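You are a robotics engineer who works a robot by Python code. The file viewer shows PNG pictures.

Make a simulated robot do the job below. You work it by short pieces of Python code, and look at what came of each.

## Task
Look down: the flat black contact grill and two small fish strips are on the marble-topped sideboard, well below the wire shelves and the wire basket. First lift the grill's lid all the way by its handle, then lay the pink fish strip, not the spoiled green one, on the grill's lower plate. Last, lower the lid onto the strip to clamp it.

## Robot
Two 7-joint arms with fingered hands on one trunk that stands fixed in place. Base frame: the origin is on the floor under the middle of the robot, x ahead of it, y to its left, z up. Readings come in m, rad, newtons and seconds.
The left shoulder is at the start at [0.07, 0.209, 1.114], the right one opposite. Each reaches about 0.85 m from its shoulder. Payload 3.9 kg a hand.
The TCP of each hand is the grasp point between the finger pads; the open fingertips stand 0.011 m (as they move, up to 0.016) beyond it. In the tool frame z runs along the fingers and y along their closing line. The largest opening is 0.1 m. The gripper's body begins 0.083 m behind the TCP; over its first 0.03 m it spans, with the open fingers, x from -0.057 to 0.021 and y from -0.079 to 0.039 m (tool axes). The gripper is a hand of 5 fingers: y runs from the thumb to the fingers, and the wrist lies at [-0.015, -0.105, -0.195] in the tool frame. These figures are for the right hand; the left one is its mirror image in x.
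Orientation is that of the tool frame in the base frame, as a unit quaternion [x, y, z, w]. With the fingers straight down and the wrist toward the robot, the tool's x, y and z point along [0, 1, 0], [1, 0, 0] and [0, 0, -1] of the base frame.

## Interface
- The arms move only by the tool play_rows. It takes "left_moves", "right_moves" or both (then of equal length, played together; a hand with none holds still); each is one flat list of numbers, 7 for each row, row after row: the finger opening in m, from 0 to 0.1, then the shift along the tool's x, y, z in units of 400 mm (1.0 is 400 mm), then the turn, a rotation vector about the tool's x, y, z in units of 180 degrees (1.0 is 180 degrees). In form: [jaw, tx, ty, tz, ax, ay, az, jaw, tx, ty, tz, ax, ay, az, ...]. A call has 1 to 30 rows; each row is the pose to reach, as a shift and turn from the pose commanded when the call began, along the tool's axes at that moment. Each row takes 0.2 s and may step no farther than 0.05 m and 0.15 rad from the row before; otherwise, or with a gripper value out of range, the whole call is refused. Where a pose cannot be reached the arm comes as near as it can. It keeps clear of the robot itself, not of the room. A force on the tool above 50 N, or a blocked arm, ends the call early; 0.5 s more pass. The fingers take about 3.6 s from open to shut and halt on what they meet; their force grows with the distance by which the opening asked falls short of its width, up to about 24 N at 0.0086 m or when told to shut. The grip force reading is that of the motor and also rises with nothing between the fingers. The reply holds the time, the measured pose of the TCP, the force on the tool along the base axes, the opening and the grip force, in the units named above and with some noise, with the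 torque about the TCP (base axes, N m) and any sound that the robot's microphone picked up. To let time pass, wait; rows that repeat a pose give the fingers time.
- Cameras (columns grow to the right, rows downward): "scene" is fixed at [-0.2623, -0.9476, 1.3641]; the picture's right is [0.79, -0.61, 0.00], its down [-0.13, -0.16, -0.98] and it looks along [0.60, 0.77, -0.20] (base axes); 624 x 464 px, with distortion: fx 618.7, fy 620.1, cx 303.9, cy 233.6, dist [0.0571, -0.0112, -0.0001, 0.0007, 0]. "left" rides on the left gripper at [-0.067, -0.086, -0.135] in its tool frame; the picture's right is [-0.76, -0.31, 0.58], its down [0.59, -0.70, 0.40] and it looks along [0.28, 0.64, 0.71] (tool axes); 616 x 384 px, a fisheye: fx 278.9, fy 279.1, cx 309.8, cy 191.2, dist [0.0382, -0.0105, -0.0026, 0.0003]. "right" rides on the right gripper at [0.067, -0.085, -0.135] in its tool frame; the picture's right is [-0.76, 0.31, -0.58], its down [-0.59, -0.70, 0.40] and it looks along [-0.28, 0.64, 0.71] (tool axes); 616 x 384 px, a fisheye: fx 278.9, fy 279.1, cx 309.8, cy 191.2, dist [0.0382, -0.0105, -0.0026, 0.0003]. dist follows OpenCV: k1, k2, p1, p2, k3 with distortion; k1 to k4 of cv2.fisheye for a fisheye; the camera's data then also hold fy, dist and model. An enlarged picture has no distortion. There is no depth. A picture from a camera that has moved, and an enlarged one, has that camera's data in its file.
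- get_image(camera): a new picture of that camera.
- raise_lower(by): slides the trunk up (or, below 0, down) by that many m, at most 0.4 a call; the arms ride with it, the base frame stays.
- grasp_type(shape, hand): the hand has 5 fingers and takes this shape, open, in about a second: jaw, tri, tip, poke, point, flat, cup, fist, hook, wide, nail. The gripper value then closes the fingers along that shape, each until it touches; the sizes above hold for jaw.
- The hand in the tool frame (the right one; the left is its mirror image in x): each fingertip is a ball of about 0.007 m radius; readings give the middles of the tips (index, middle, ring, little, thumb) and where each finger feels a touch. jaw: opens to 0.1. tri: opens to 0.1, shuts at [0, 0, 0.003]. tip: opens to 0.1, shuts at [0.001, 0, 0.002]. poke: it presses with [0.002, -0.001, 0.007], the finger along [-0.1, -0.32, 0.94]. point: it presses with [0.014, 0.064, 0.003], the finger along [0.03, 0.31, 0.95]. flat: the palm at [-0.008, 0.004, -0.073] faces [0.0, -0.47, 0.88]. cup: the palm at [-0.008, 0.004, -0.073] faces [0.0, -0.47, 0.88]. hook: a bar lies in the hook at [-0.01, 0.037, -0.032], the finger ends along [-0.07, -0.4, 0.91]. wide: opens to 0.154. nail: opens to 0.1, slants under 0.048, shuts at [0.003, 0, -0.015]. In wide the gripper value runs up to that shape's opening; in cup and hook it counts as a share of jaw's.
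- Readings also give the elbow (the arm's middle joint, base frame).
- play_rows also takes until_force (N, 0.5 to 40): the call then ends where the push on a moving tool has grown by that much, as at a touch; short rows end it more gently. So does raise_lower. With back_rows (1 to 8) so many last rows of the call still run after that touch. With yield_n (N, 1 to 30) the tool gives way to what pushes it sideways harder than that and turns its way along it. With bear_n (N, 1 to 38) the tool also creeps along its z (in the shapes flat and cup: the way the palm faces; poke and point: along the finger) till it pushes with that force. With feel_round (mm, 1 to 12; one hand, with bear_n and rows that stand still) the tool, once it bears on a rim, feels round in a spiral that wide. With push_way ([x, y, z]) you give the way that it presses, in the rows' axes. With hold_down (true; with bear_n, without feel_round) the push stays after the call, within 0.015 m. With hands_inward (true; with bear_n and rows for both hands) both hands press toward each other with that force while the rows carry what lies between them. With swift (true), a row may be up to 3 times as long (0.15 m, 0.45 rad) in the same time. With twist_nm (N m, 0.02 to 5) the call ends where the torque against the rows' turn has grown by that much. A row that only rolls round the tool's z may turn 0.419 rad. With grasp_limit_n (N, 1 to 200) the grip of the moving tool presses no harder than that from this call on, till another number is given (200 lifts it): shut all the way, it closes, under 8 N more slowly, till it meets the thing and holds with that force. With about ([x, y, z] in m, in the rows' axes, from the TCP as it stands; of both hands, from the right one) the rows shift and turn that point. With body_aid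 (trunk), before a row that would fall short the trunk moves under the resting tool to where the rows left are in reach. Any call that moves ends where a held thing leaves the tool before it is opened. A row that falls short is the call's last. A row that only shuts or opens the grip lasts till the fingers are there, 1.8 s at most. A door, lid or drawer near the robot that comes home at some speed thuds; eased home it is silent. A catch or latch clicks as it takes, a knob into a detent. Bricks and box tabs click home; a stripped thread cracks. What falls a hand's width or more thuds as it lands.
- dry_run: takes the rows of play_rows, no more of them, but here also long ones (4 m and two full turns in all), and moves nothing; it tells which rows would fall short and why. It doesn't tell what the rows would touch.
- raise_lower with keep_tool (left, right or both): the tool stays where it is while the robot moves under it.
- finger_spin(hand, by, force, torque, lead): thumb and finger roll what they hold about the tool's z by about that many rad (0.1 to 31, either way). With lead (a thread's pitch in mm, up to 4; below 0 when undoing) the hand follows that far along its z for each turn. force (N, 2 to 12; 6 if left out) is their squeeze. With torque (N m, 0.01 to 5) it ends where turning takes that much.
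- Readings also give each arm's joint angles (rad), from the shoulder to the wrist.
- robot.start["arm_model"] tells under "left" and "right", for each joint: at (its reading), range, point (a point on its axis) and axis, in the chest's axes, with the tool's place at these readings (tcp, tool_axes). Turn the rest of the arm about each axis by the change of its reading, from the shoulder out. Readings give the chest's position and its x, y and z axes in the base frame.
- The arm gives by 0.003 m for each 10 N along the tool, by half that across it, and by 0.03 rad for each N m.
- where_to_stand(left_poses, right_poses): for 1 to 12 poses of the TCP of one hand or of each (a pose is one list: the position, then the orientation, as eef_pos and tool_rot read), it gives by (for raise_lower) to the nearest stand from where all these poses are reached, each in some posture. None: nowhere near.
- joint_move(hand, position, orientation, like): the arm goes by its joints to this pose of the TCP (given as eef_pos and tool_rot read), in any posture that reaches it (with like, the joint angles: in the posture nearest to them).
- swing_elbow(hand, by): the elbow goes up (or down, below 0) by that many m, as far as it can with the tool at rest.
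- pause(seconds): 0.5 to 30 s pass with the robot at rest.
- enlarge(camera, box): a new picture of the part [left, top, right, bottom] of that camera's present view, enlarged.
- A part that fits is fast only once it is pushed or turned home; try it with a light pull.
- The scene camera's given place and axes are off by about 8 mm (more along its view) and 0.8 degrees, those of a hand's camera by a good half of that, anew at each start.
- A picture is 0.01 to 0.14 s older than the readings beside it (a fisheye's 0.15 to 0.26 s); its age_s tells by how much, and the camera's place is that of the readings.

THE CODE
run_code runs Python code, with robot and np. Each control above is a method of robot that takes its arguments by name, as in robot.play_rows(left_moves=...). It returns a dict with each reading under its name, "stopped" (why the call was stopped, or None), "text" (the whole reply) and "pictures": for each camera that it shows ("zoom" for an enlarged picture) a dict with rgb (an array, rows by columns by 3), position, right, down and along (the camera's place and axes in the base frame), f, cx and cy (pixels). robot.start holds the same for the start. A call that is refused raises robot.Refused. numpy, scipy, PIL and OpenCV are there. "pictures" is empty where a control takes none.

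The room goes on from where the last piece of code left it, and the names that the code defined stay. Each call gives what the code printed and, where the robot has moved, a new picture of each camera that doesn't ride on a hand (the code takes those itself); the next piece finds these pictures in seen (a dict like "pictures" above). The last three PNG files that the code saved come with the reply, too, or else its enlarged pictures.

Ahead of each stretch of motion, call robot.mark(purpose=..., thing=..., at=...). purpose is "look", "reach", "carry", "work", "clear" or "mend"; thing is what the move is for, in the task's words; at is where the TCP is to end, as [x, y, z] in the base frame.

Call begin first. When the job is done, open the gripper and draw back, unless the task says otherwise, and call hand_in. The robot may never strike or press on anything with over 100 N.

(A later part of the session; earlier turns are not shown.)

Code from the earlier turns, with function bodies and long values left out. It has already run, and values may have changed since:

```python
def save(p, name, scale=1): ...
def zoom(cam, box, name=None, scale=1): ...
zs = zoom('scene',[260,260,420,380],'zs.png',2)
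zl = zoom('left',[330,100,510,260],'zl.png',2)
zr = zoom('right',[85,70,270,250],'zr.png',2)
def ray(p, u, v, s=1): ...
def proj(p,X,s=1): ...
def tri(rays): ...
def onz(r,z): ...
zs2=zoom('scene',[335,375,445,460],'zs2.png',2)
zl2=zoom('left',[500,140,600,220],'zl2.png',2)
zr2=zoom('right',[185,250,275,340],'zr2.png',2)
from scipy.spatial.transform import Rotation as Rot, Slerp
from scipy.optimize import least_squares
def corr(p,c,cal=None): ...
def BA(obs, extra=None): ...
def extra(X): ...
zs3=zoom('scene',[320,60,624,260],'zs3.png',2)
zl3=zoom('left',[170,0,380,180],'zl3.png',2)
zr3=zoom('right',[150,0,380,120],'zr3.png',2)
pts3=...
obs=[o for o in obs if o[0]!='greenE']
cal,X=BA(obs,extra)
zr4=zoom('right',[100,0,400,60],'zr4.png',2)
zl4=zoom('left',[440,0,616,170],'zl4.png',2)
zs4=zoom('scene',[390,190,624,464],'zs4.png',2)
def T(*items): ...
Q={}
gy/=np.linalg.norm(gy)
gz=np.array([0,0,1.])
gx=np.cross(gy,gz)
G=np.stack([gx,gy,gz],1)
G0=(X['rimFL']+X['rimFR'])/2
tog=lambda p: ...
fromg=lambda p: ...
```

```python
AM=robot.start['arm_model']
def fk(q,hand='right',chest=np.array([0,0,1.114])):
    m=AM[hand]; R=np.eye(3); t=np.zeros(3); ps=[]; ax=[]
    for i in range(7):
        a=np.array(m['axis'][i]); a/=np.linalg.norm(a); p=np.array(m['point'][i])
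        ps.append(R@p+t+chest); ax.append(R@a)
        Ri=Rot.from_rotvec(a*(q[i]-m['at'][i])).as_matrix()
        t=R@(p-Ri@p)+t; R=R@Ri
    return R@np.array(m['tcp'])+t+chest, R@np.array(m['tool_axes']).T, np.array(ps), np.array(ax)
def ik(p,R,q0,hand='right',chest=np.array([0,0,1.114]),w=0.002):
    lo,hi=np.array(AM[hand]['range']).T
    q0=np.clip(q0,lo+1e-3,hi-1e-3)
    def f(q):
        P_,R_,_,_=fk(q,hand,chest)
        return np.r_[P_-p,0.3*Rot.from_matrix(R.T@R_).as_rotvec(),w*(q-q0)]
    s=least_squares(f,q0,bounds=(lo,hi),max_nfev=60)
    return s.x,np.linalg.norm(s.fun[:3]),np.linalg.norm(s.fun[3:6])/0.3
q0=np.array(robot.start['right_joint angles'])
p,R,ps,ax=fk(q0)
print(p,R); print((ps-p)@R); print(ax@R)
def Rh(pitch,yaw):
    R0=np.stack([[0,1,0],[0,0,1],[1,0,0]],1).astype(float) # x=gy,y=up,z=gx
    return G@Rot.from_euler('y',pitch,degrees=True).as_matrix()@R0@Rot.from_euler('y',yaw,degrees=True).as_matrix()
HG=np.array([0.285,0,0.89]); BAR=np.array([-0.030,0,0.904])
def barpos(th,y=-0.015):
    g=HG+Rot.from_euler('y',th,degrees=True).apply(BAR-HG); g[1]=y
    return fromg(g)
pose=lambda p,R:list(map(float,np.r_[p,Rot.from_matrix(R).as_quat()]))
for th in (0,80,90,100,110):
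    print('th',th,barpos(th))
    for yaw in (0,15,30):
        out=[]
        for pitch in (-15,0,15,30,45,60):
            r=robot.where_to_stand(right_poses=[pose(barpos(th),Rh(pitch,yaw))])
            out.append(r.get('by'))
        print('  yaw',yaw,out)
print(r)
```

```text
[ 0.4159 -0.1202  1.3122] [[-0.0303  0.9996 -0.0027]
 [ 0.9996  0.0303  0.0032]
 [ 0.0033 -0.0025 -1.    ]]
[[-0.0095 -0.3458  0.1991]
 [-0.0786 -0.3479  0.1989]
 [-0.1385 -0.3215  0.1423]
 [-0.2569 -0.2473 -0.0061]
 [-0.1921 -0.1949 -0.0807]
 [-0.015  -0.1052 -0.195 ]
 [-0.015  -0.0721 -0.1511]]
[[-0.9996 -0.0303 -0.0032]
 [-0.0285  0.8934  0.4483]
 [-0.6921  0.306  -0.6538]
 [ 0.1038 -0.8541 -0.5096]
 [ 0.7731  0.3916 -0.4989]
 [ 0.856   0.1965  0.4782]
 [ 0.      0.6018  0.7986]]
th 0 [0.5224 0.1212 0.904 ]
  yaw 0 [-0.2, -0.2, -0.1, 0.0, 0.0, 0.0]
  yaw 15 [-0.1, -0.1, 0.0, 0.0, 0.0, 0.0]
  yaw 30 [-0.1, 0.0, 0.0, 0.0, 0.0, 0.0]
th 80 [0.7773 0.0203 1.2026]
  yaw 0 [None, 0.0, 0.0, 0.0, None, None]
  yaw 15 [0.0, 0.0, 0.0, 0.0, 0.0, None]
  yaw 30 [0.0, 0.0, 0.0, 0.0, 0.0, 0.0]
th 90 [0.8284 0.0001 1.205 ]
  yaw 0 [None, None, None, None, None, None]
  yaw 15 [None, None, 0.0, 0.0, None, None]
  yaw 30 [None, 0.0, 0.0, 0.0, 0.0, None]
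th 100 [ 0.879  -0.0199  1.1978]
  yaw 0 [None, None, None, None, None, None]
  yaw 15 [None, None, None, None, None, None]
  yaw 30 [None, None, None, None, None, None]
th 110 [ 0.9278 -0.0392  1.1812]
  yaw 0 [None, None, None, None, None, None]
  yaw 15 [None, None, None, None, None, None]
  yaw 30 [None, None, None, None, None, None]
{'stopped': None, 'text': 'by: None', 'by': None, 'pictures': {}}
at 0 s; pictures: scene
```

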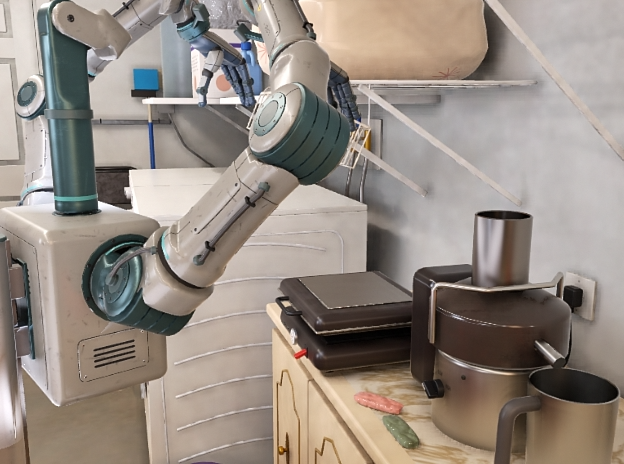

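```python
CMD={'p':np.array(robot.start['right_eef_pos']),'R':Rot.from_quat(robot.start['right_tool_rot']).as_matrix()}
def rows(path,base=None):
    b=base or CMD; out=[]
    for j,p,R in path:
        out+=[float(j)]+list(map(float,b['R'].T@(p-b['p'])/0.4))+list(map(float,Rot.from_matrix(b['R'].T@R).as_rotvec()/np.pi))
    return out
def ease(n,a=0.25,b=None):
    b=a if b is None else b
    t=(np.arange(n*20)+.5)/(n*20)
    v=np.minimum(1,np.minimum(t/a if a else 1,(1-t)/b if b else 1))*np.ones_like(t)
    s=np.cumsum(v); return s[19::20]/s[-1]
def bez(ctrl,s):
    ctrl=np.array(ctrl); t=np.linspace(0,1,400)
    from scipy.special import comb
    n=len(ctrl)-1
    c=sum(comb(n,i)*((1-t)**(n-i)*t**i)[:,None]*ctrl[i] for i in range(n+1))
    L=np.r_[0,np.cumsum(np.linalg.norm(np.diff(c,axis=0),axis=1))]; L/=L[-1]
    return np.stack([np.interp(s,L,c[:,k]) for k in range(3)],1)
def slerp(R0,R1,s): return Slerp([0,1],Rot.from_matrix([R0,R1]))(np.clip(s,0,1)).as_matrix()
def steps(path):
    ps=[CMD['p']]+[p for _,p,_ in path]; Rs=[CMD['R']]+[R for *_,R in path]
    return max(np.linalg.norm(b-a) for a,b in zip(ps,ps[1:])), max(Rot.from_matrix(a.T@b).magnitude() for a,b in zip(Rs,Rs[1:]))
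def sim(path,q,chest=1.114,every=1):
    for i,(j,p,R) in enumerate(path):
        q,e1,e2=ik(p,R,q,chest=np.array([0,0,chest]))
        _,_,ps,_=fk(q,chest=np.array([0,0,chest]))
        if i%every==0 or i==len(path)-1: print(i,q.round(2),round(e1,4),round(e2,3),'elb',tog(ps[3]).round(2),'wr',tog(ps[5]).round(2))
    return q
YAW=27;YG=-0.018
for p0 in (5,15):
    Rg=Rh(p0,YAW); pg=barpos(0,YG); pre=pg-Rg[:,2]*0.055
    s=ease(12)
    ap=list(zip(0.1+(0.045-0.1)*s,bez([CMD['p'],[0.42,-0.02,1.1],pre-Rg[:,2]*0.06+[0,0,0.02],pre],s),slerp(CMD['R'],Rg,s)))
    arc=[(0.04,barpos(t,YG),Rh(p0+(30-p0)*min(1,t/90),YAW)) for t in (0,10,20,30,40,50,60,70,80,85,90,95,100)]
    print(robot.dry_run(right_moves=rows(ap+arc))['text'])
    sim(ap+arc,q0)
```

```text
right hand would fall short: row 6, 7, 8, 9, 10, 11, 12, 13 (row 6: joint 4 at its end (1 is at the shoulder); short by 0.051 m and 0.157 rad; another posture of the arm reaches the last pose; with body_aid the robot looks for a place from which the rows are in reach)
right fingertips at the last pose, as now bent (base frame): [[0.903, -0.026, 1.247], [0.909, -0.042, 1.243], [0.906, -0.059, 1.241], [0.886, -0.076, 1.243], [0.854, -0.011, 1.146]]
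0 [ 2.66  0.78  1.48  1.72  1.18  2.12 -2.94] 0.0 0.0 elb [-0.16 -0.62  1.31] wr [-0.14 -0.33  1.5 ]
1 [ 2.62  0.83  1.53  1.87  1.15  2.03 -2.79] 0.0 0.0 elb [-0.16 -0.63  1.3 ] wr [-0.15 -0.33  1.46]
2 [ 2.55  0.89  1.57  2.1   1.05  1.9  -2.55] 0.0 0.0 elb [-0.15 -0.64  1.28] wr [-0.18 -0.32  1.4 ]
3 [ 2.48  0.9   1.55  2.34  0.86  1.8  -2.26] 0.0 0.0 elb [-0.14 -0.63  1.27] wr [-0.21 -0.31  1.33]
4 [ 2.44  0.81  1.46  2.51  0.55  1.81 -1.98] 0.0 0.0 elb [-0.13 -0.61  1.28] wr [-0.24 -0.29  1.25]
5 [ 2.51  0.5   1.24  2.51  0.3   1.89 -1.66] 0.017 0.035 elb [-0.13 -0.53  1.32] wr [-0.26 -0.25  1.18]
6 [ 2.55  0.12  1.04  2.51  0.02  2.11 -1.35] 0.0097 0.018 elb [-0.16 -0.43  1.35] wr [-0.28 -0.24  1.09]
7 [ 2.53 -0.3   0.92  2.41 -0.13  2.36 -1.17] 0.0 0.0 elb [-0.21 -0.33  1.32] wr [-0.29 -0.23  1.01]
8 [ 2.23 -0.4   0.78  2.2  -0.74  2.86 -1.63] 0.0114 0.046 elb [-0.18 -0.29  1.25] wr [-0.28 -0.2   0.95]
9 [ 2.02 -0.4   0.67  1.99 -0.98  2.86 -1.74] 0.0329 0.13 elb [-0.15 -0.28  1.2 ] wr [-0.25 -0.17  0.9 ]
10 [ 1.84 -0.4   0.6   1.79 -1.15  2.86 -1.82] 0.0412 0.143 elb [-0.14 -0.27  1.16] wr [-0.23 -0.14  0.86]
11 [ 1.78 -0.4   0.58  1.71 -1.21  2.86 -1.84] 0.0428 0.137 elb [-0.14 -0.27  1.14] wr [-0.22 -0.13  0.85]
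12 [ 1.66 -0.4   0.52  1.53 -1.27  2.86 -1.84] 0.0158 0.041 elb [-0.13 -0.27  1.11] wr [-0.19 -0.11  0.82]
13 [ 1.64 -0.12  0.8   1.71 -1.61  2.86 -2.14] 0.0001 0.0 elb [-0.09 -0.33  1.11] wr [-0.2  -0.12  0.88]
14 [ 1.74 -0.    0.93  1.82 -1.35  2.58 -1.97] 0.0 0.0 elb [-0.07 -0.36  1.14] wr [-0.19 -0.12  0.94]
15 [ 1.79  0.13  1.06  1.88 -1.13  2.32 -1.85] 0.0 0.0 elb [-0.06 -0.39  1.16] wr [-0.17 -0.12  1.  ]
16 [ 1.81  0.24  1.18  1.87 -0.94  2.07 -1.76] 0.0 0.0 elb [-0.05 -0.42  1.17] wr [-0.14 -0.12  1.05]
17 [ 1.82  0.32  1.28  1.81 -0.77  1.83 -1.7 ] 0.0 0.0 elb [-0.05 -0.44  1.18] wr [-0.1  -0.12  1.09]
18 [ 1.82  0.35  1.36  1.69 -0.61  1.61 -1.65] 0.0 0.0 elb [-0.05 -0.46  1.18] wr [-0.05 -0.12  1.13]
19 [ 1.8   0.36  1.43  1.53 -0.48  1.39 -1.61] 0.0 0.0 elb [-0.05 -0.46  1.17] wr [-0.01 -0.12  1.16]
20 [ 1.78  0.32  1.49  1.32 -0.36  1.17 -1.57] 0.0 0.0 elb [-0.05 -0.44  1.17] wr [ 0.05 -0.12  1.19]
21 [ 1.76  0.28  1.51  1.19 -0.3   1.06 -1.56] 0.0 0.0 elb [-0.05 -0.43  1.17] wr [ 0.07 -0.12  1.19]
22 [ 1.74  0.23  1.53  1.03 -0.25  0.94 -1.55] 0.0 0.0 elb [-0.05 -0.42  1.16] wr [ 0.1  -0.12  1.2 ]
23 [ 1.72  0.16  1.55  0.86 -0.24  0.8  -1.51] 0.0 0.0 elb [-0.06 -0.4   1.16] wr [ 0.13 -0.12  1.19]
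24 [ 1.7   0.06  1.58  0.61 -0.24  0.64 -1.45] 0.0 0.0 elb [-0.07 -0.37  1.15] wr [ 0.16 -0.12  1.19]
right hand would fall short: row 6, 7, 8, 9, 10 (row 6: joint 4 at its end (1 is at the shoulder); short by 0.03 m and 0.087 rad; another posture of the arm reaches the last pose; with body_aid the robot looks for a place from which the rows are in reach)
right fingertips at the last pose, as now bent (base frame): [[0.903, -0.026, 1.247], [0.909, -0.042, 1.243], [0.906, -0.059, 1.241], [0.886, -0.076, 1.243], [0.854, -0.011, 1.146]]
0 [ 2.66  0.78  1.48  1.71  1.18  2.12 -2.94] 0.0 0.0 elb [-0.16 -0.62  1.31] wr [-0.14 -0.33  1.5 ]
1 [ 2.62  0.83  1.52  1.86  1.15  2.03 -2.79] 0.0 0.0 elb [-0.16 -0.63  1.3 ] wr [-0.15 -0.33  1.46]
2 [ 2.55  0.88  1.56  2.08  1.07  1.91 -2.56] 0.0 0.0 elb [-0.15 -0.63  1.29] wr [-0.18 -0.32  1.41]
3 [ 2.48  0.89  1.56  2.3   0.9   1.81 -2.28] 0.0 0.0 elb [-0.14 -0.63  1.28] wr [-0.21 -0.31  1.34]
4 [ 2.43  0.82  1.49  2.47  0.64  1.81 -2.  ] 0.0 0.0 elb [-0.13 -0.61  1.28] wr [-0.23 -0.29  1.27]
5 [ 2.46  0.59  1.31  2.51  0.37  1.87 -1.71] 0.0093 0.02 elb [-0.12 -0.55  1.31] wr [-0.25 -0.26  1.2 ]
6 [ 2.48  0.26  1.12  2.51  0.09  2.04 -1.42] 0.0072 0.014 elb [-0.14 -0.47  1.33] wr [-0.28 -0.24  1.12]
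7 [ 2.47 -0.11  0.98  2.43 -0.1   2.27 -1.23] 0.0 0.0 elb [-0.17 -0.37  1.33] wr [-0.29 -0.22  1.04]
8 [ 2.32 -0.4   0.86  2.23 -0.36  2.59 -1.31] 0.0 0.0 elb [-0.19 -0.29  1.27] wr [-0.29 -0.19  0.97]
9 [ 2.06 -0.4   0.75  2.04 -0.84  2.86 -1.65] 0.0126 0.051 elb [-0.16 -0.28  1.22] wr [-0.27 -0.17  0.92]
10 [ 1.93 -0.4   0.68  1.9  -0.97  2.86 -1.7 ] 0.0199 0.077 elb [-0.14 -0.28  1.18] wr [-0.25 -0.15  0.89]
11 [ 1.89 -0.4   0.65  1.85 -1.02  2.86 -1.71] 0.0211 0.079 elb [-0.14 -0.28  1.17] wr [-0.25 -0.14  0.88]
12 [ 1.75 -0.4   0.59  1.65 -1.06  2.82 -1.7 ] 0.0 0.0 elb [-0.14 -0.27  1.13] wr [-0.22 -0.12  0.85]
13 [ 1.86 -0.26  0.74  1.79 -1.02  2.7  -1.7 ] 0.0 0.0 elb [-0.11 -0.3   1.17] wr [-0.21 -0.12  0.91]
14 [ 1.93 -0.09  0.87  1.88 -0.94  2.5  -1.69] 0.0 0.0 elb [-0.09 -0.34  1.2 ] wr [-0.2  -0.12  0.96]
15 [ 1.95  0.07  1.    1.91 -0.82  2.28 -1.65] 0.0 0.0 elb [-0.08 -0.38  1.21] wr [-0.17 -0.12  1.02]
16 [ 1.96  0.19  1.1   1.89 -0.7   2.05 -1.62] 0.0 0.0 elb [-0.07 -0.42  1.21] wr [-0.14 -0.12  1.07]
17 [ 1.96  0.28  1.19  1.82 -0.57  1.82 -1.59] 0.0 0.0 elb [-0.06 -0.44  1.21] wr [-0.1  -0.12  1.11]
18 [ 1.94  0.33  1.26  1.7  -0.46  1.6  -1.56] 0.0 0.0 elb [-0.06 -0.45  1.21] wr [-0.06 -0.12  1.15]
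19 [ 1.91  0.34  1.32  1.53 -0.36  1.38 -1.53] 0.0 0.0 elb [-0.06 -0.45  1.2 ] wr [-0.01 -0.12  1.17]
20 [ 1.87  0.31  1.37  1.31 -0.27  1.17 -1.5 ] 0.0 0.0 elb [-0.05 -0.44  1.19] wr [ 0.05 -0.12  1.19]
21 [ 1.84  0.27  1.39  1.18 -0.23  1.05 -1.49] 0.0 0.0 elb [-0.05 -0.43  1.19] wr [ 0.07 -0.12  1.19]
22 [ 1.81  0.23  1.41  1.03 -0.19  0.93 -1.47] 0.0 0.0 elb [-0.06 -0.42  1.18] wr [ 0.1  -0.12  1.2 ]
23 [ 1.78  0.16  1.43  0.86 -0.18  0.8  -1.43] 0.0 0.0 elb [-0.06 -0.4   1.17] wr [ 0.13 -0.12  1.19]
24 [ 1.74  0.06  1.45  0.61 -0.17  0.64 -1.38] 0.0 0.0 elb [-0.07 -0.37  1.16] wr [ 0.16 -0.12  1.19]
at 0 s; pictures: scene
```

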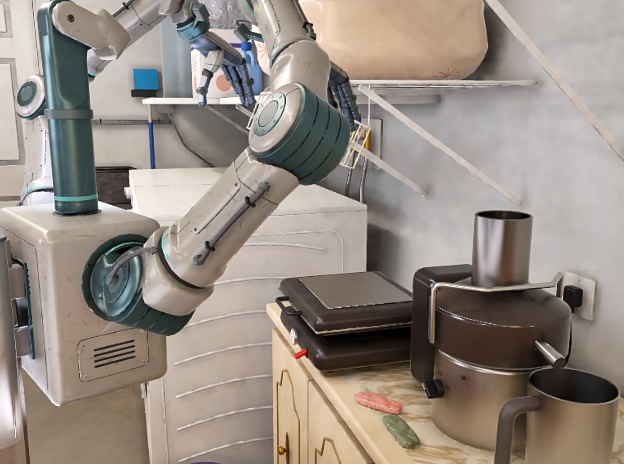

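```python
def line_from(views):
    # each view: (cam,pic,[(u,v),(u,v)]) -> planes
    N=[];D=[]
    for c,z,(a,b) in views:
        o,d1=ray(corr(z,c),*a,2);_,d2=ray(corr(z,c),*b,2)
        n=np.cross(d1,d2);n/=np.linalg.norm(n);N.append(n);D.append(n@o)
    return np.array(N),np.array(D)
N,D=line_from([('scene',zs3,[(170,157),(826,637)]),('left',zl3,[(940,196),(1145,272)]),('right',zr3,[(915,110),(1019,775)])])
for g in (0.1,0.15,0.25,0.3,0.35,0.4,0.54):
    x=np.linalg.lstsq(np.vstack([N,gx*10]),np.r_[D,10*(g+gx@G0)],rcond=None)[0]; print(tog(x),(N@x-D).round(4))
for p0 in (15,20,25):
    Rg=Rh(p0,YAW); pg=barpos(0,YG); pre=pg-Rg[:,2]*0.04
    s=ease(14)
    ap=list(zip(0.1+(0.04-0.1)*s,bez([CMD['p'],[0.50,-0.02,1.15],pre-Rg[:,2]*0.03+[0,0,0.05],pre],s),slerp(CMD['R'],Rg,s)))
    arc=[(0.04,barpos(t,YG),Rh(p0+(22-p0)*min(1,t/90),YAW)) for t in (0,10,20,30,40,50,60,70,80,85,90,95,100)]
    print(p0,steps(ap),robot.dry_run(right_moves=rows(ap+arc))['text'])
    sim(ap+arc,q0,every=2)
```

```text
[ 0.1    -0.042   1.4076] [-0.0001 -0.0001  0.0002]
[ 0.15   -0.0418  1.3748] [-0. -0.  0.]
[ 0.25   -0.0414  1.3091] [ 0.0002  0.0001 -0.0002]
[ 0.3    -0.0413  1.2763] [ 0.0002  0.0001 -0.0004]
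[ 0.35   -0.0411  1.2435] [ 0.0003  0.0002 -0.0005]
[ 0.4    -0.0409  1.2107] [ 0.0004  0.0003 -0.0006]
[ 0.54   -0.0404  1.1188] [ 0.0007  0.0004 -0.001 ]
15 (np.float64(0.0450701190345841), 0.12758240482079863) every row is in reach
right fingertips at the last pose, as now bent (base frame): [[0.897, -0.023, 1.25], [0.902, -0.04, 1.248], [0.9, -0.057, 1.246], [0.88, -0.074, 1.247], [0.861, -0.013, 1.143]]
0 [ 2.66  0.77  1.48  1.69  1.18  2.13 -2.96] 0.0 0.0 elb [-0.16 -0.61  1.32] wr [-0.13 -0.33  1.5 ]
2 [ 2.56  0.82  1.54  1.91  1.1   1.94 -2.69] 0.0 0.0 elb [-0.15 -0.62  1.3 ] wr [-0.15 -0.32  1.44]
4 [ 2.42  0.82  1.52  2.22  0.8   1.74 -2.23] 0.0 0.0 elb [-0.12 -0.61  1.28] wr [-0.18 -0.28  1.33]
6 [ 2.34  0.63  1.32  2.41  0.27  1.8  -1.8 ] 0.0 0.0 elb [-0.1  -0.56  1.28] wr [-0.22 -0.25  1.21]
8 [ 2.31  0.16  1.02  2.36 -0.22  2.14 -1.46] 0.0 0.0 elb [-0.11 -0.43  1.3 ] wr [-0.24 -0.21  1.08]
10 [ 2.19 -0.4   0.77  2.07 -0.48  2.57 -1.35] 0.0 0.0 elb [-0.17 -0.28  1.25] wr [-0.26 -0.16  0.94]
12 [ 1.88 -0.4   0.65  1.83 -1.01  2.86 -1.72] 0.0134 0.05 elb [-0.14 -0.27  1.17] wr [-0.24 -0.14  0.88]
14 [ 1.75 -0.4   0.59  1.65 -1.06  2.82 -1.7 ] 0.0 0.0 elb [-0.14 -0.27  1.13] wr [-0.22 -0.12  0.85]
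16 [ 1.94 -0.12  0.85  1.87 -0.96  2.54 -1.69] 0.0 0.0 elb [-0.1  -0.34  1.2 ] wr [-0.2  -0.12  0.96]
18 [ 1.99  0.16  1.05  1.88 -0.75  2.09 -1.61] 0.0 0.0 elb [-0.07 -0.41  1.22] wr [-0.14 -0.12  1.06]
20 [ 1.97  0.3   1.18  1.69 -0.55  1.64 -1.51] 0.0 0.0 elb [-0.06 -0.45  1.21] wr [-0.05 -0.12  1.13]
22 [ 1.89  0.29  1.26  1.32 -0.42  1.2  -1.38] 0.0 0.0 elb [-0.06 -0.44  1.2 ] wr [ 0.05 -0.12  1.17]
24 [ 1.83  0.22  1.29  1.04 -0.39  0.98 -1.29] 0.0 0.0 elb [-0.06 -0.42  1.18] wr [ 0.1  -0.12  1.17]
26 [ 1.74  0.05  1.32  0.62 -0.43  0.7  -1.11] 0.0 0.0 elb [-0.07 -0.37  1.15] wr [ 0.16 -0.12  1.16]
20 (np.float64(0.04482382363739424), 0.12036639788680296) every row is in reach
right fingertips at the last pose, as now bent (base frame): [[0.897, -0.023, 1.25], [0.902, -0.04, 1.248], [0.9, -0.057, 1.246], [0.88, -0.074, 1.247], [0.861, -0.013, 1.143]]
0 [ 2.66  0.77  1.48  1.69  1.18  2.13 -2.96] 0.0 0.0 elb [-0.16 -0.61  1.32] wr [-0.13 -0.33  1.5 ]
2 [ 2.56  0.81  1.53  1.9   1.11  1.95 -2.69] 0.0 0.0 elb [-0.15 -0.62  1.3 ] wr [-0.15 -0.31  1.44]
4 [ 2.42  0.81  1.52  2.2   0.83  1.75 -2.24] 0.0 0.0 elb [-0.12 -0.61  1.28] wr [-0.18 -0.28  1.34]
6 [ 2.33  0.64  1.35  2.39  0.33  1.79 -1.81] 0.0 0.0 elb [-0.1  -0.56  1.28] wr [-0.21 -0.24  1.22]
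8 [ 2.29  0.21  1.06  2.35 -0.15  2.09 -1.47] 0.0 0.0 elb [-0.11 -0.44  1.29] wr [-0.24 -0.2   1.09]
10 [ 2.21 -0.34  0.81  2.1  -0.37  2.45 -1.27] 0.0 0.0 elb [-0.16 -0.3   1.26] wr [-0.26 -0.16  0.96]
12 [ 1.9  -0.4   0.69  1.87 -0.94  2.86 -1.67] 0.0032 0.013 elb [-0.14 -0.27  1.18] wr [-0.26 -0.14  0.89]
14 [ 1.75 -0.33  0.67  1.7  -0.98  2.69 -1.62] 0.0 0.0 elb [-0.12 -0.29  1.14] wr [-0.22 -0.12  0.86]
16 [ 1.94 -0.08  0.89  1.89 -0.88  2.46 -1.65] 0.0 0.0 elb [-0.09 -0.35  1.2 ] wr [-0.2  -0.12  0.97]
18 [ 1.99  0.18  1.08  1.89 -0.69  2.05 -1.6 ] 0.0 0.0 elb [-0.07 -0.41  1.22] wr [-0.14 -0.12  1.06]
20 [ 1.97  0.31  1.2   1.69 -0.52  1.62 -1.52] 0.0 0.0 elb [-0.06 -0.45  1.21] wr [-0.05 -0.12  1.13]
22 [ 1.89  0.29  1.27  1.32 -0.41  1.2  -1.39] 0.0 0.0 elb [-0.06 -0.44  1.2 ] wr [ 0.05 -0.12  1.17]
24 [ 1.83  0.22  1.3   1.04 -0.39  0.98 -1.29] 0.0 0.0 elb [-0.06 -0.42  1.18] wr [ 0.1  -0.12  1.17]
26 [ 1.74  0.05  1.33  0.62 -0.43  0.7  -1.11] 0.0 0.0 elb [-0.07 -0.37  1.15] wr [ 0.16 -0.12  1.16]
25 (np.float64(0.04458257422702835), 0.11327898174422821) every row is in reach
right fingertips at the last pose, as now bent (base frame): [[0.897, -0.023, 1.25], [0.902, -0.04, 1.248], [0.9, -0.057, 1.246], [0.88, -0.074, 1.247], [0.861, -0.013, 1.143]]
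0 [ 2.66  0.76  1.48  1.69  1.18  2.13 -2.96] 0.0 0.0 elb [-0.16 -0.61  1.32] wr [-0.13 -0.33  1.5 ]
2 [ 2.56  0.81  1.53  1.89  1.11  1.95 -2.69] 0.0 0.0 elb [-0.15 -0.62  1.3 ] wr [-0.15 -0.31  1.44]
4 [ 2.42  0.81  1.53  2.18  0.85  1.76 -2.25] 0.0 0.0 elb [-0.12 -0.61  1.28] wr [-0.18 -0.28  1.34]
6 [ 2.32  0.64  1.37  2.36  0.39  1.77 -1.82] 0.0 0.0 elb [-0.1  -0.56  1.28] wr [-0.21 -0.24  1.23]
8 [ 2.28  0.26  1.1   2.35 -0.08  2.03 -1.47] 0.0 0.0 elb [-0.1  -0.45  1.29] wr [-0.24 -0.2   1.1 ]
10 [ 2.2  -0.26  0.86  2.12 -0.33  2.37 -1.26] 0.0 0.0 elb [-0.15 -0.31  1.26] wr [-0.26 -0.16  0.98]
12 [ 1.96 -0.4   0.72  1.9  -0.68  2.68 -1.45] 0.0 0.0 elb [-0.15 -0.28  1.19] wr [-0.26 -0.14  0.9 ]
14 [ 1.8  -0.32  0.69  1.74 -0.77  2.55 -1.45] 0.0 0.0 elb [-0.12 -0.29  1.15] wr [-0.23 -0.12  0.88]
16 [ 2.   -0.1   0.89  1.91 -0.69  2.37 -1.51] 0.0 0.0 elb [-0.1  -0.34  1.22] wr [-0.2  -0.12  0.98]
18 [ 2.06  0.15  1.04  1.89 -0.56  2.02 -1.51] 0.0 0.0 elb [-0.08 -0.41  1.24] wr [-0.14 -0.12  1.07]
20 [ 2.03  0.29  1.14  1.69 -0.43  1.61 -1.46] 0.0 0.0 elb [-0.07 -0.45  1.23] wr [-0.06 -0.12  1.14]
22 [ 1.94  0.28  1.2   1.32 -0.36  1.2  -1.34] 0.0 0.0 elb [-0.06 -0.44  1.21] wr [ 0.05 -0.12  1.17]
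24 [ 1.87  0.21  1.22  1.04 -0.36  0.98 -1.25] 0.0 0.0 elb [-0.06 -0.42  1.19] wr [ 0.1  -0.12  1.17]
26 [ 1.76  0.05  1.25  0.62 -0.39  0.7  -1.08] 0.0 0.0 elb [-0.07 -0.37  1.16] wr [ 0.16 -0.12  1.16]
at 0 s; pictures: scene
```

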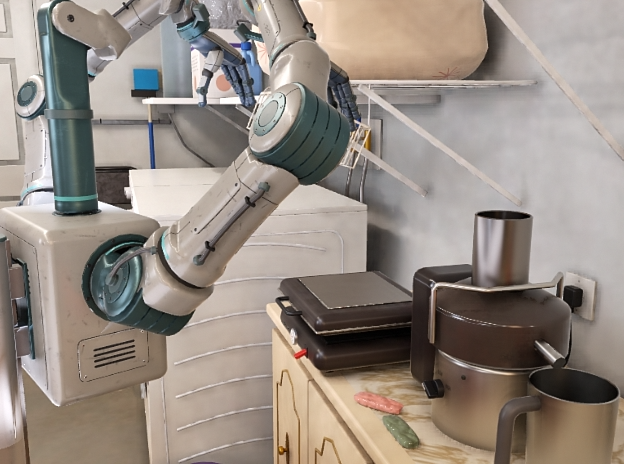

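```python
LOG=[]
def show(r):
    print('stopped',r['stopped'],'clock',r['clock'])
    p=np.array(r['right_eef_pos']); print('pos',p,'g',tog(p),'err',p-CMD['p'],'roterr',Rot.from_matrix(CMD['R'].T@Rot.from_quat(r['right_tool_rot']).as_matrix()).as_rotvec())
    print('F g',np.array(r['right_ft_force'])@G)
    print('\n'.join(l for l in r['text'].split('\n') if not l.startswith(('left_','chest axes','right_eef','clock')) or l.startswith(('left_eef','left_ft_force'))))
def play(path,**kw):
    global last
    r=robot.play_rows(right_moves=rows(path),**kw); last=r; LOG.append(r)
    if r['stopped']:
        CMD['p']=np.array(r['right_eef_pos']);CMD['R']=Rot.from_quat(r['right_tool_rot']).as_matrix()
    else:
        CMD['p']=np.array(path[-1][1]);CMD['R']=np.array(path[-1][2])
    show(r); return r
P0=18
Rg=Rh(P0,YAW); pg=barpos(0,YG); pre=pg-Rg[:,2]*0.042
s=ease(15)
ap=list(zip(0.1+(0.04-0.1)*np.minimum(1,np.arange(1,16)/13),bez([CMD['p'],[0.50,-0.02,1.15],pre-Rg[:,2]*0.03+[0,0,0.05],pre],s),slerp(CMD['R'],Rg,s)))
print(steps(ap),robot.dry_run(right_moves=rows(ap))['text'])
robot.mark(purpose='reach',thing="the grill lid's handle",at=list(map(float,pg)))
r=play(ap)
h1=robot.get_image(camera='right')['pictures']['right']; save(h1,'h1.png',2)
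s1=zoom('scene',[220,255,340,355],'s1.png',2)
uv=proj(h1,pg)[0]; print(uv)
r1=zoom('right',[int(uv[0]-80),int(uv[1]-80),int(uv[0]+80),int(uv[1]+80)],'r1.png',2)
```

```text
(np.float64(0.041860567776618014), 0.11502273784055222) every row is in reach
right fingertips at the last pose, as now bent (base frame): [[0.497, 0.114, 0.969], [0.502, 0.097, 0.967], [0.5, 0.08, 0.966], [0.48, 0.063, 0.966], [0.467, 0.121, 0.859]]
stopped None clock 5.5
pos [0.4818 0.1146 0.9162] g [-0.0654 -0.0361  0.9162] err [0.0006 0.0009 0.0006] roterr [-0.0033 -0.0012 -0.0007]
F g [-0.8154  0.4302 -0.2   ]
left_eef_pos: [0.4069, 0.1464, 1.3579]
left_ft_force: [1.1, 0.0, -0.5]
right_tool_rot: [0.573, 0.555, 0.478, 0.368]
right_ft_force: [-0.6, 0.7, -0.2]
right_ft_torque: [-0.01, -0.03, 0.01]
right_gripper_width: 0.0402
right_gripper_force: 0.1
right_shape: jaw
right_fingertips: [[0.0065, 0.0268, 0.004], [-0.0111, 0.0271, 0.0028], [-0.0269, 0.0274, 0.001], [-0.0428, 0.0293, -0.0124], [-0.0004, -0.0269, 0.0024]]
right_joint angles: [1.037, 0.176, 1.253, 1.806, -1.801, 2.321, -2.128]
right_elbow: [0.3158, -0.2312, 0.9607]
right joints allow a turn about the tool's z of: [1.396, -2.618]
trunk travel left (down, up): [-0.756, 0.084]
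chest position: [0.0013, -0.0006, 1.1143]
[277.7911 257.2371]
at 6 s; pictures: scene, h1.png, s1.png, r1.png
```

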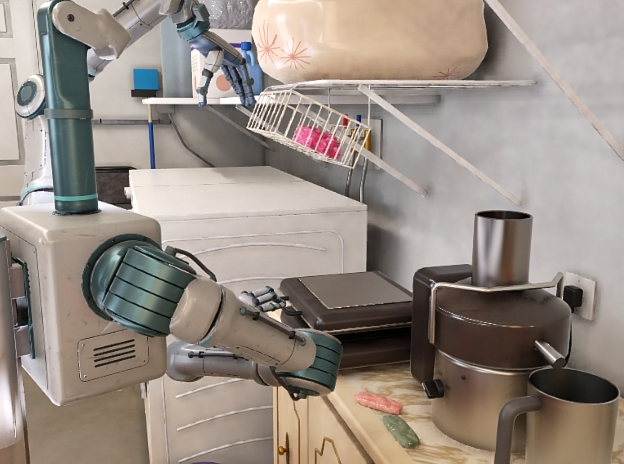

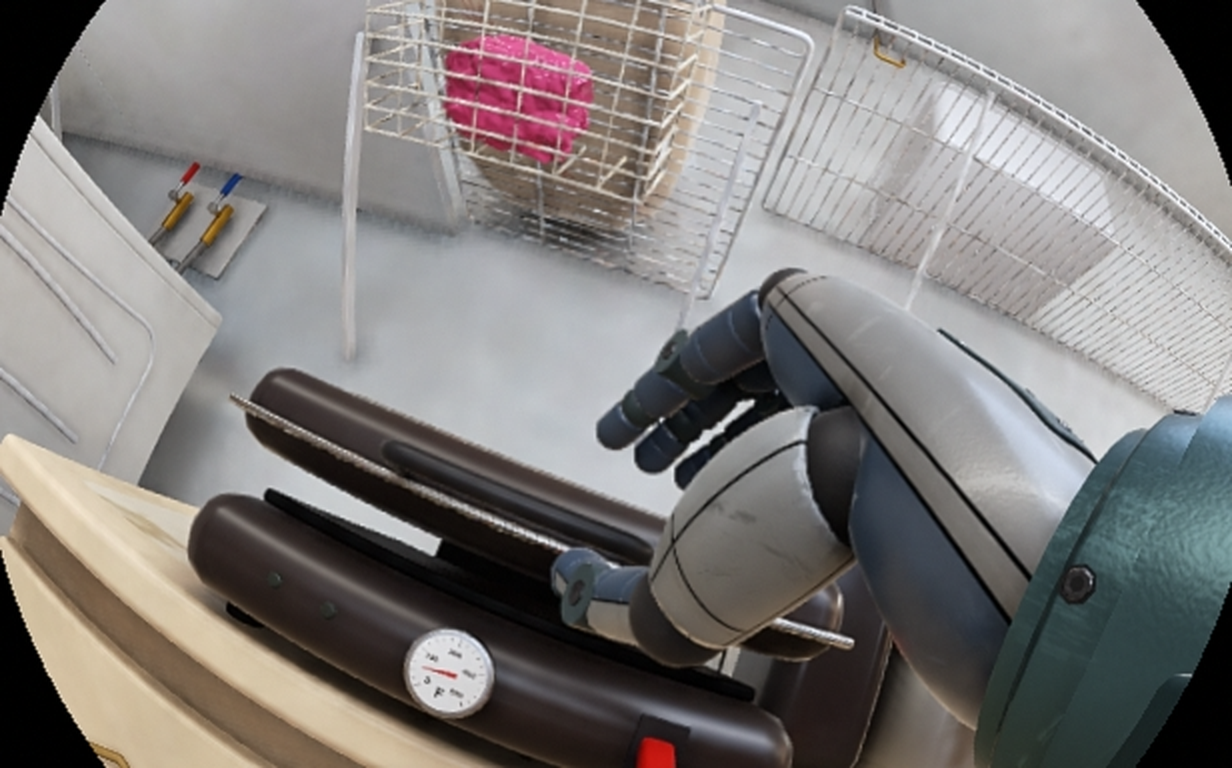

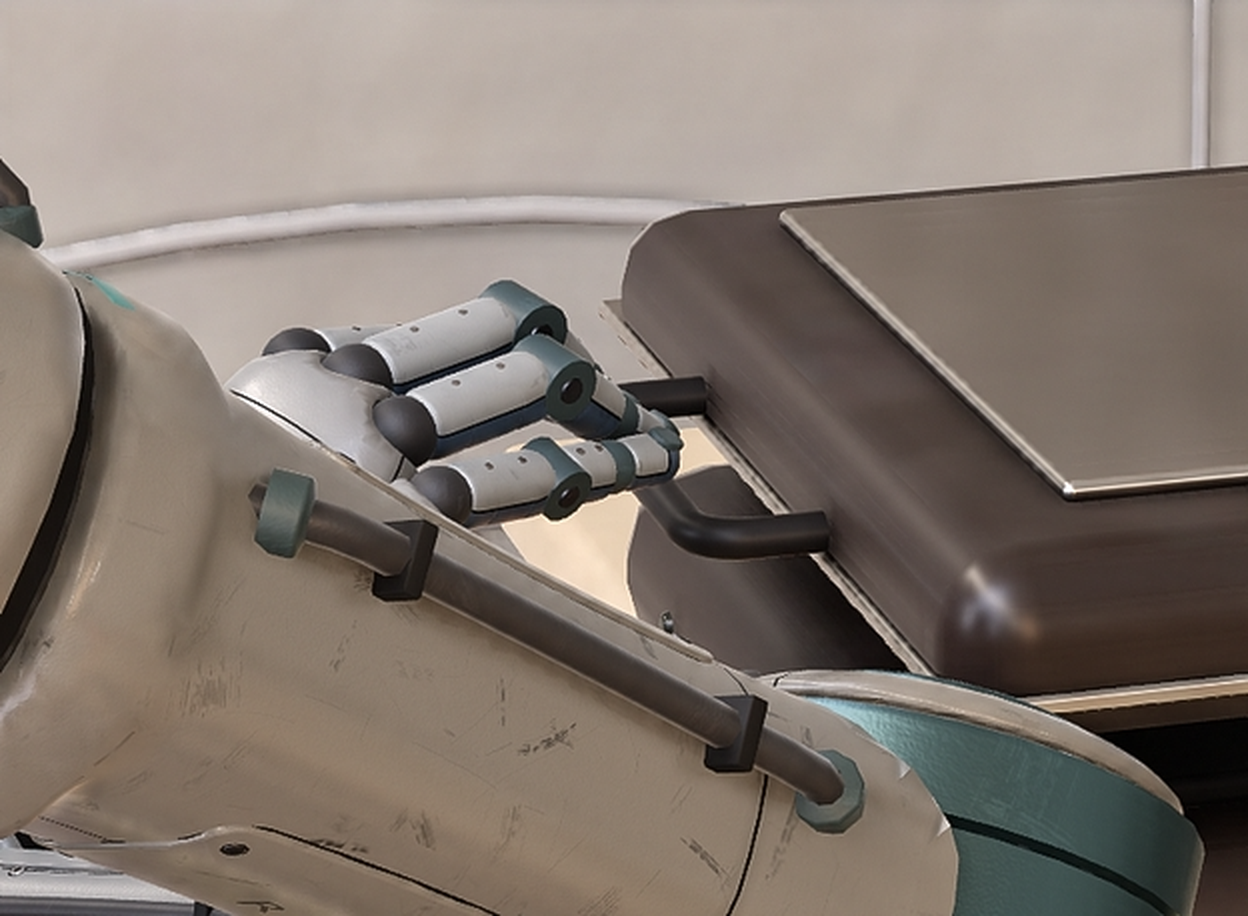

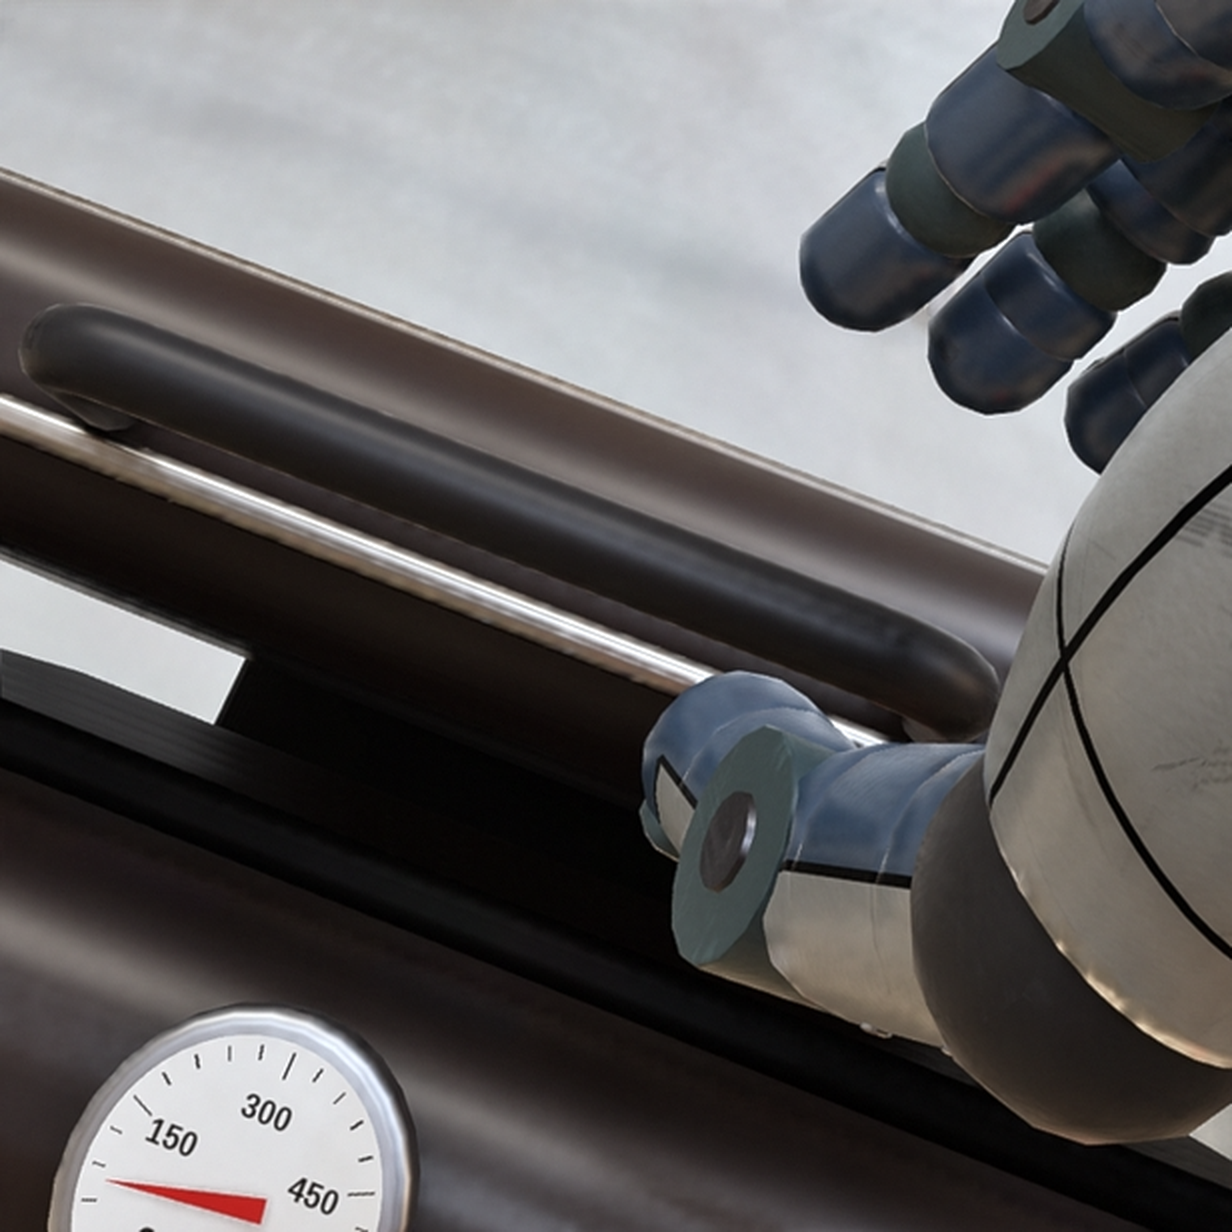

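```python
r1a=zoom('right',[90,170,200,320],'r1a.png',2)
r1b=zoom('right',[310,280,440,384],'r1b.png',2)
r1c=zoom('right',[280,0,420,140],'r1c.png',2)
Rt=Rot.from_quat(last['right_tool_rot']).as_matrix(); tips1=np.array(last['right_eef_pos'])+np.array(last['right_fingertips'])@Rt.T
print(proj(r1,tips1,2),proj(corr(r1,'right'),tips1,2),proj(s1,tips1,2),proj(corr(s1,'scene'),tips1,2),sep='\n')
print(proj(corr(r1,'right'),[barpos(0,y) for y in(-.04,0,.04)],2))
```

```text
[[ 888.5956  199.2331]
 [1024.3952  290.3912]
 [1145.972   366.5925]
 [1347.8949  397.9549]
 [ 766.147   713.6742]]
[[ 868.0313  211.2438]
 [1004.1087  301.329 ]
 [1125.8024  376.5747]
 [1326.8011  407.1129]
 [ 745.3997  727.5712]]
[[593.9279 415.0617]
 [637.7528 440.3988]
 [675.6818 463.3016]
 [681.3186 478.1561]
 [542.5878 635.4573]]
[[564.8559 369.5237]
 [608.7889 394.5771]
 [646.8028 417.2227]
 [652.3004 431.8454]
 [514.3445 590.6173]]
[[832.579  639.3849]
 [486.3554 506.3719]
 [149.0084 376.7691]]
at 6 s; pictures: r1a.png, r1b.png, r1c.png
```

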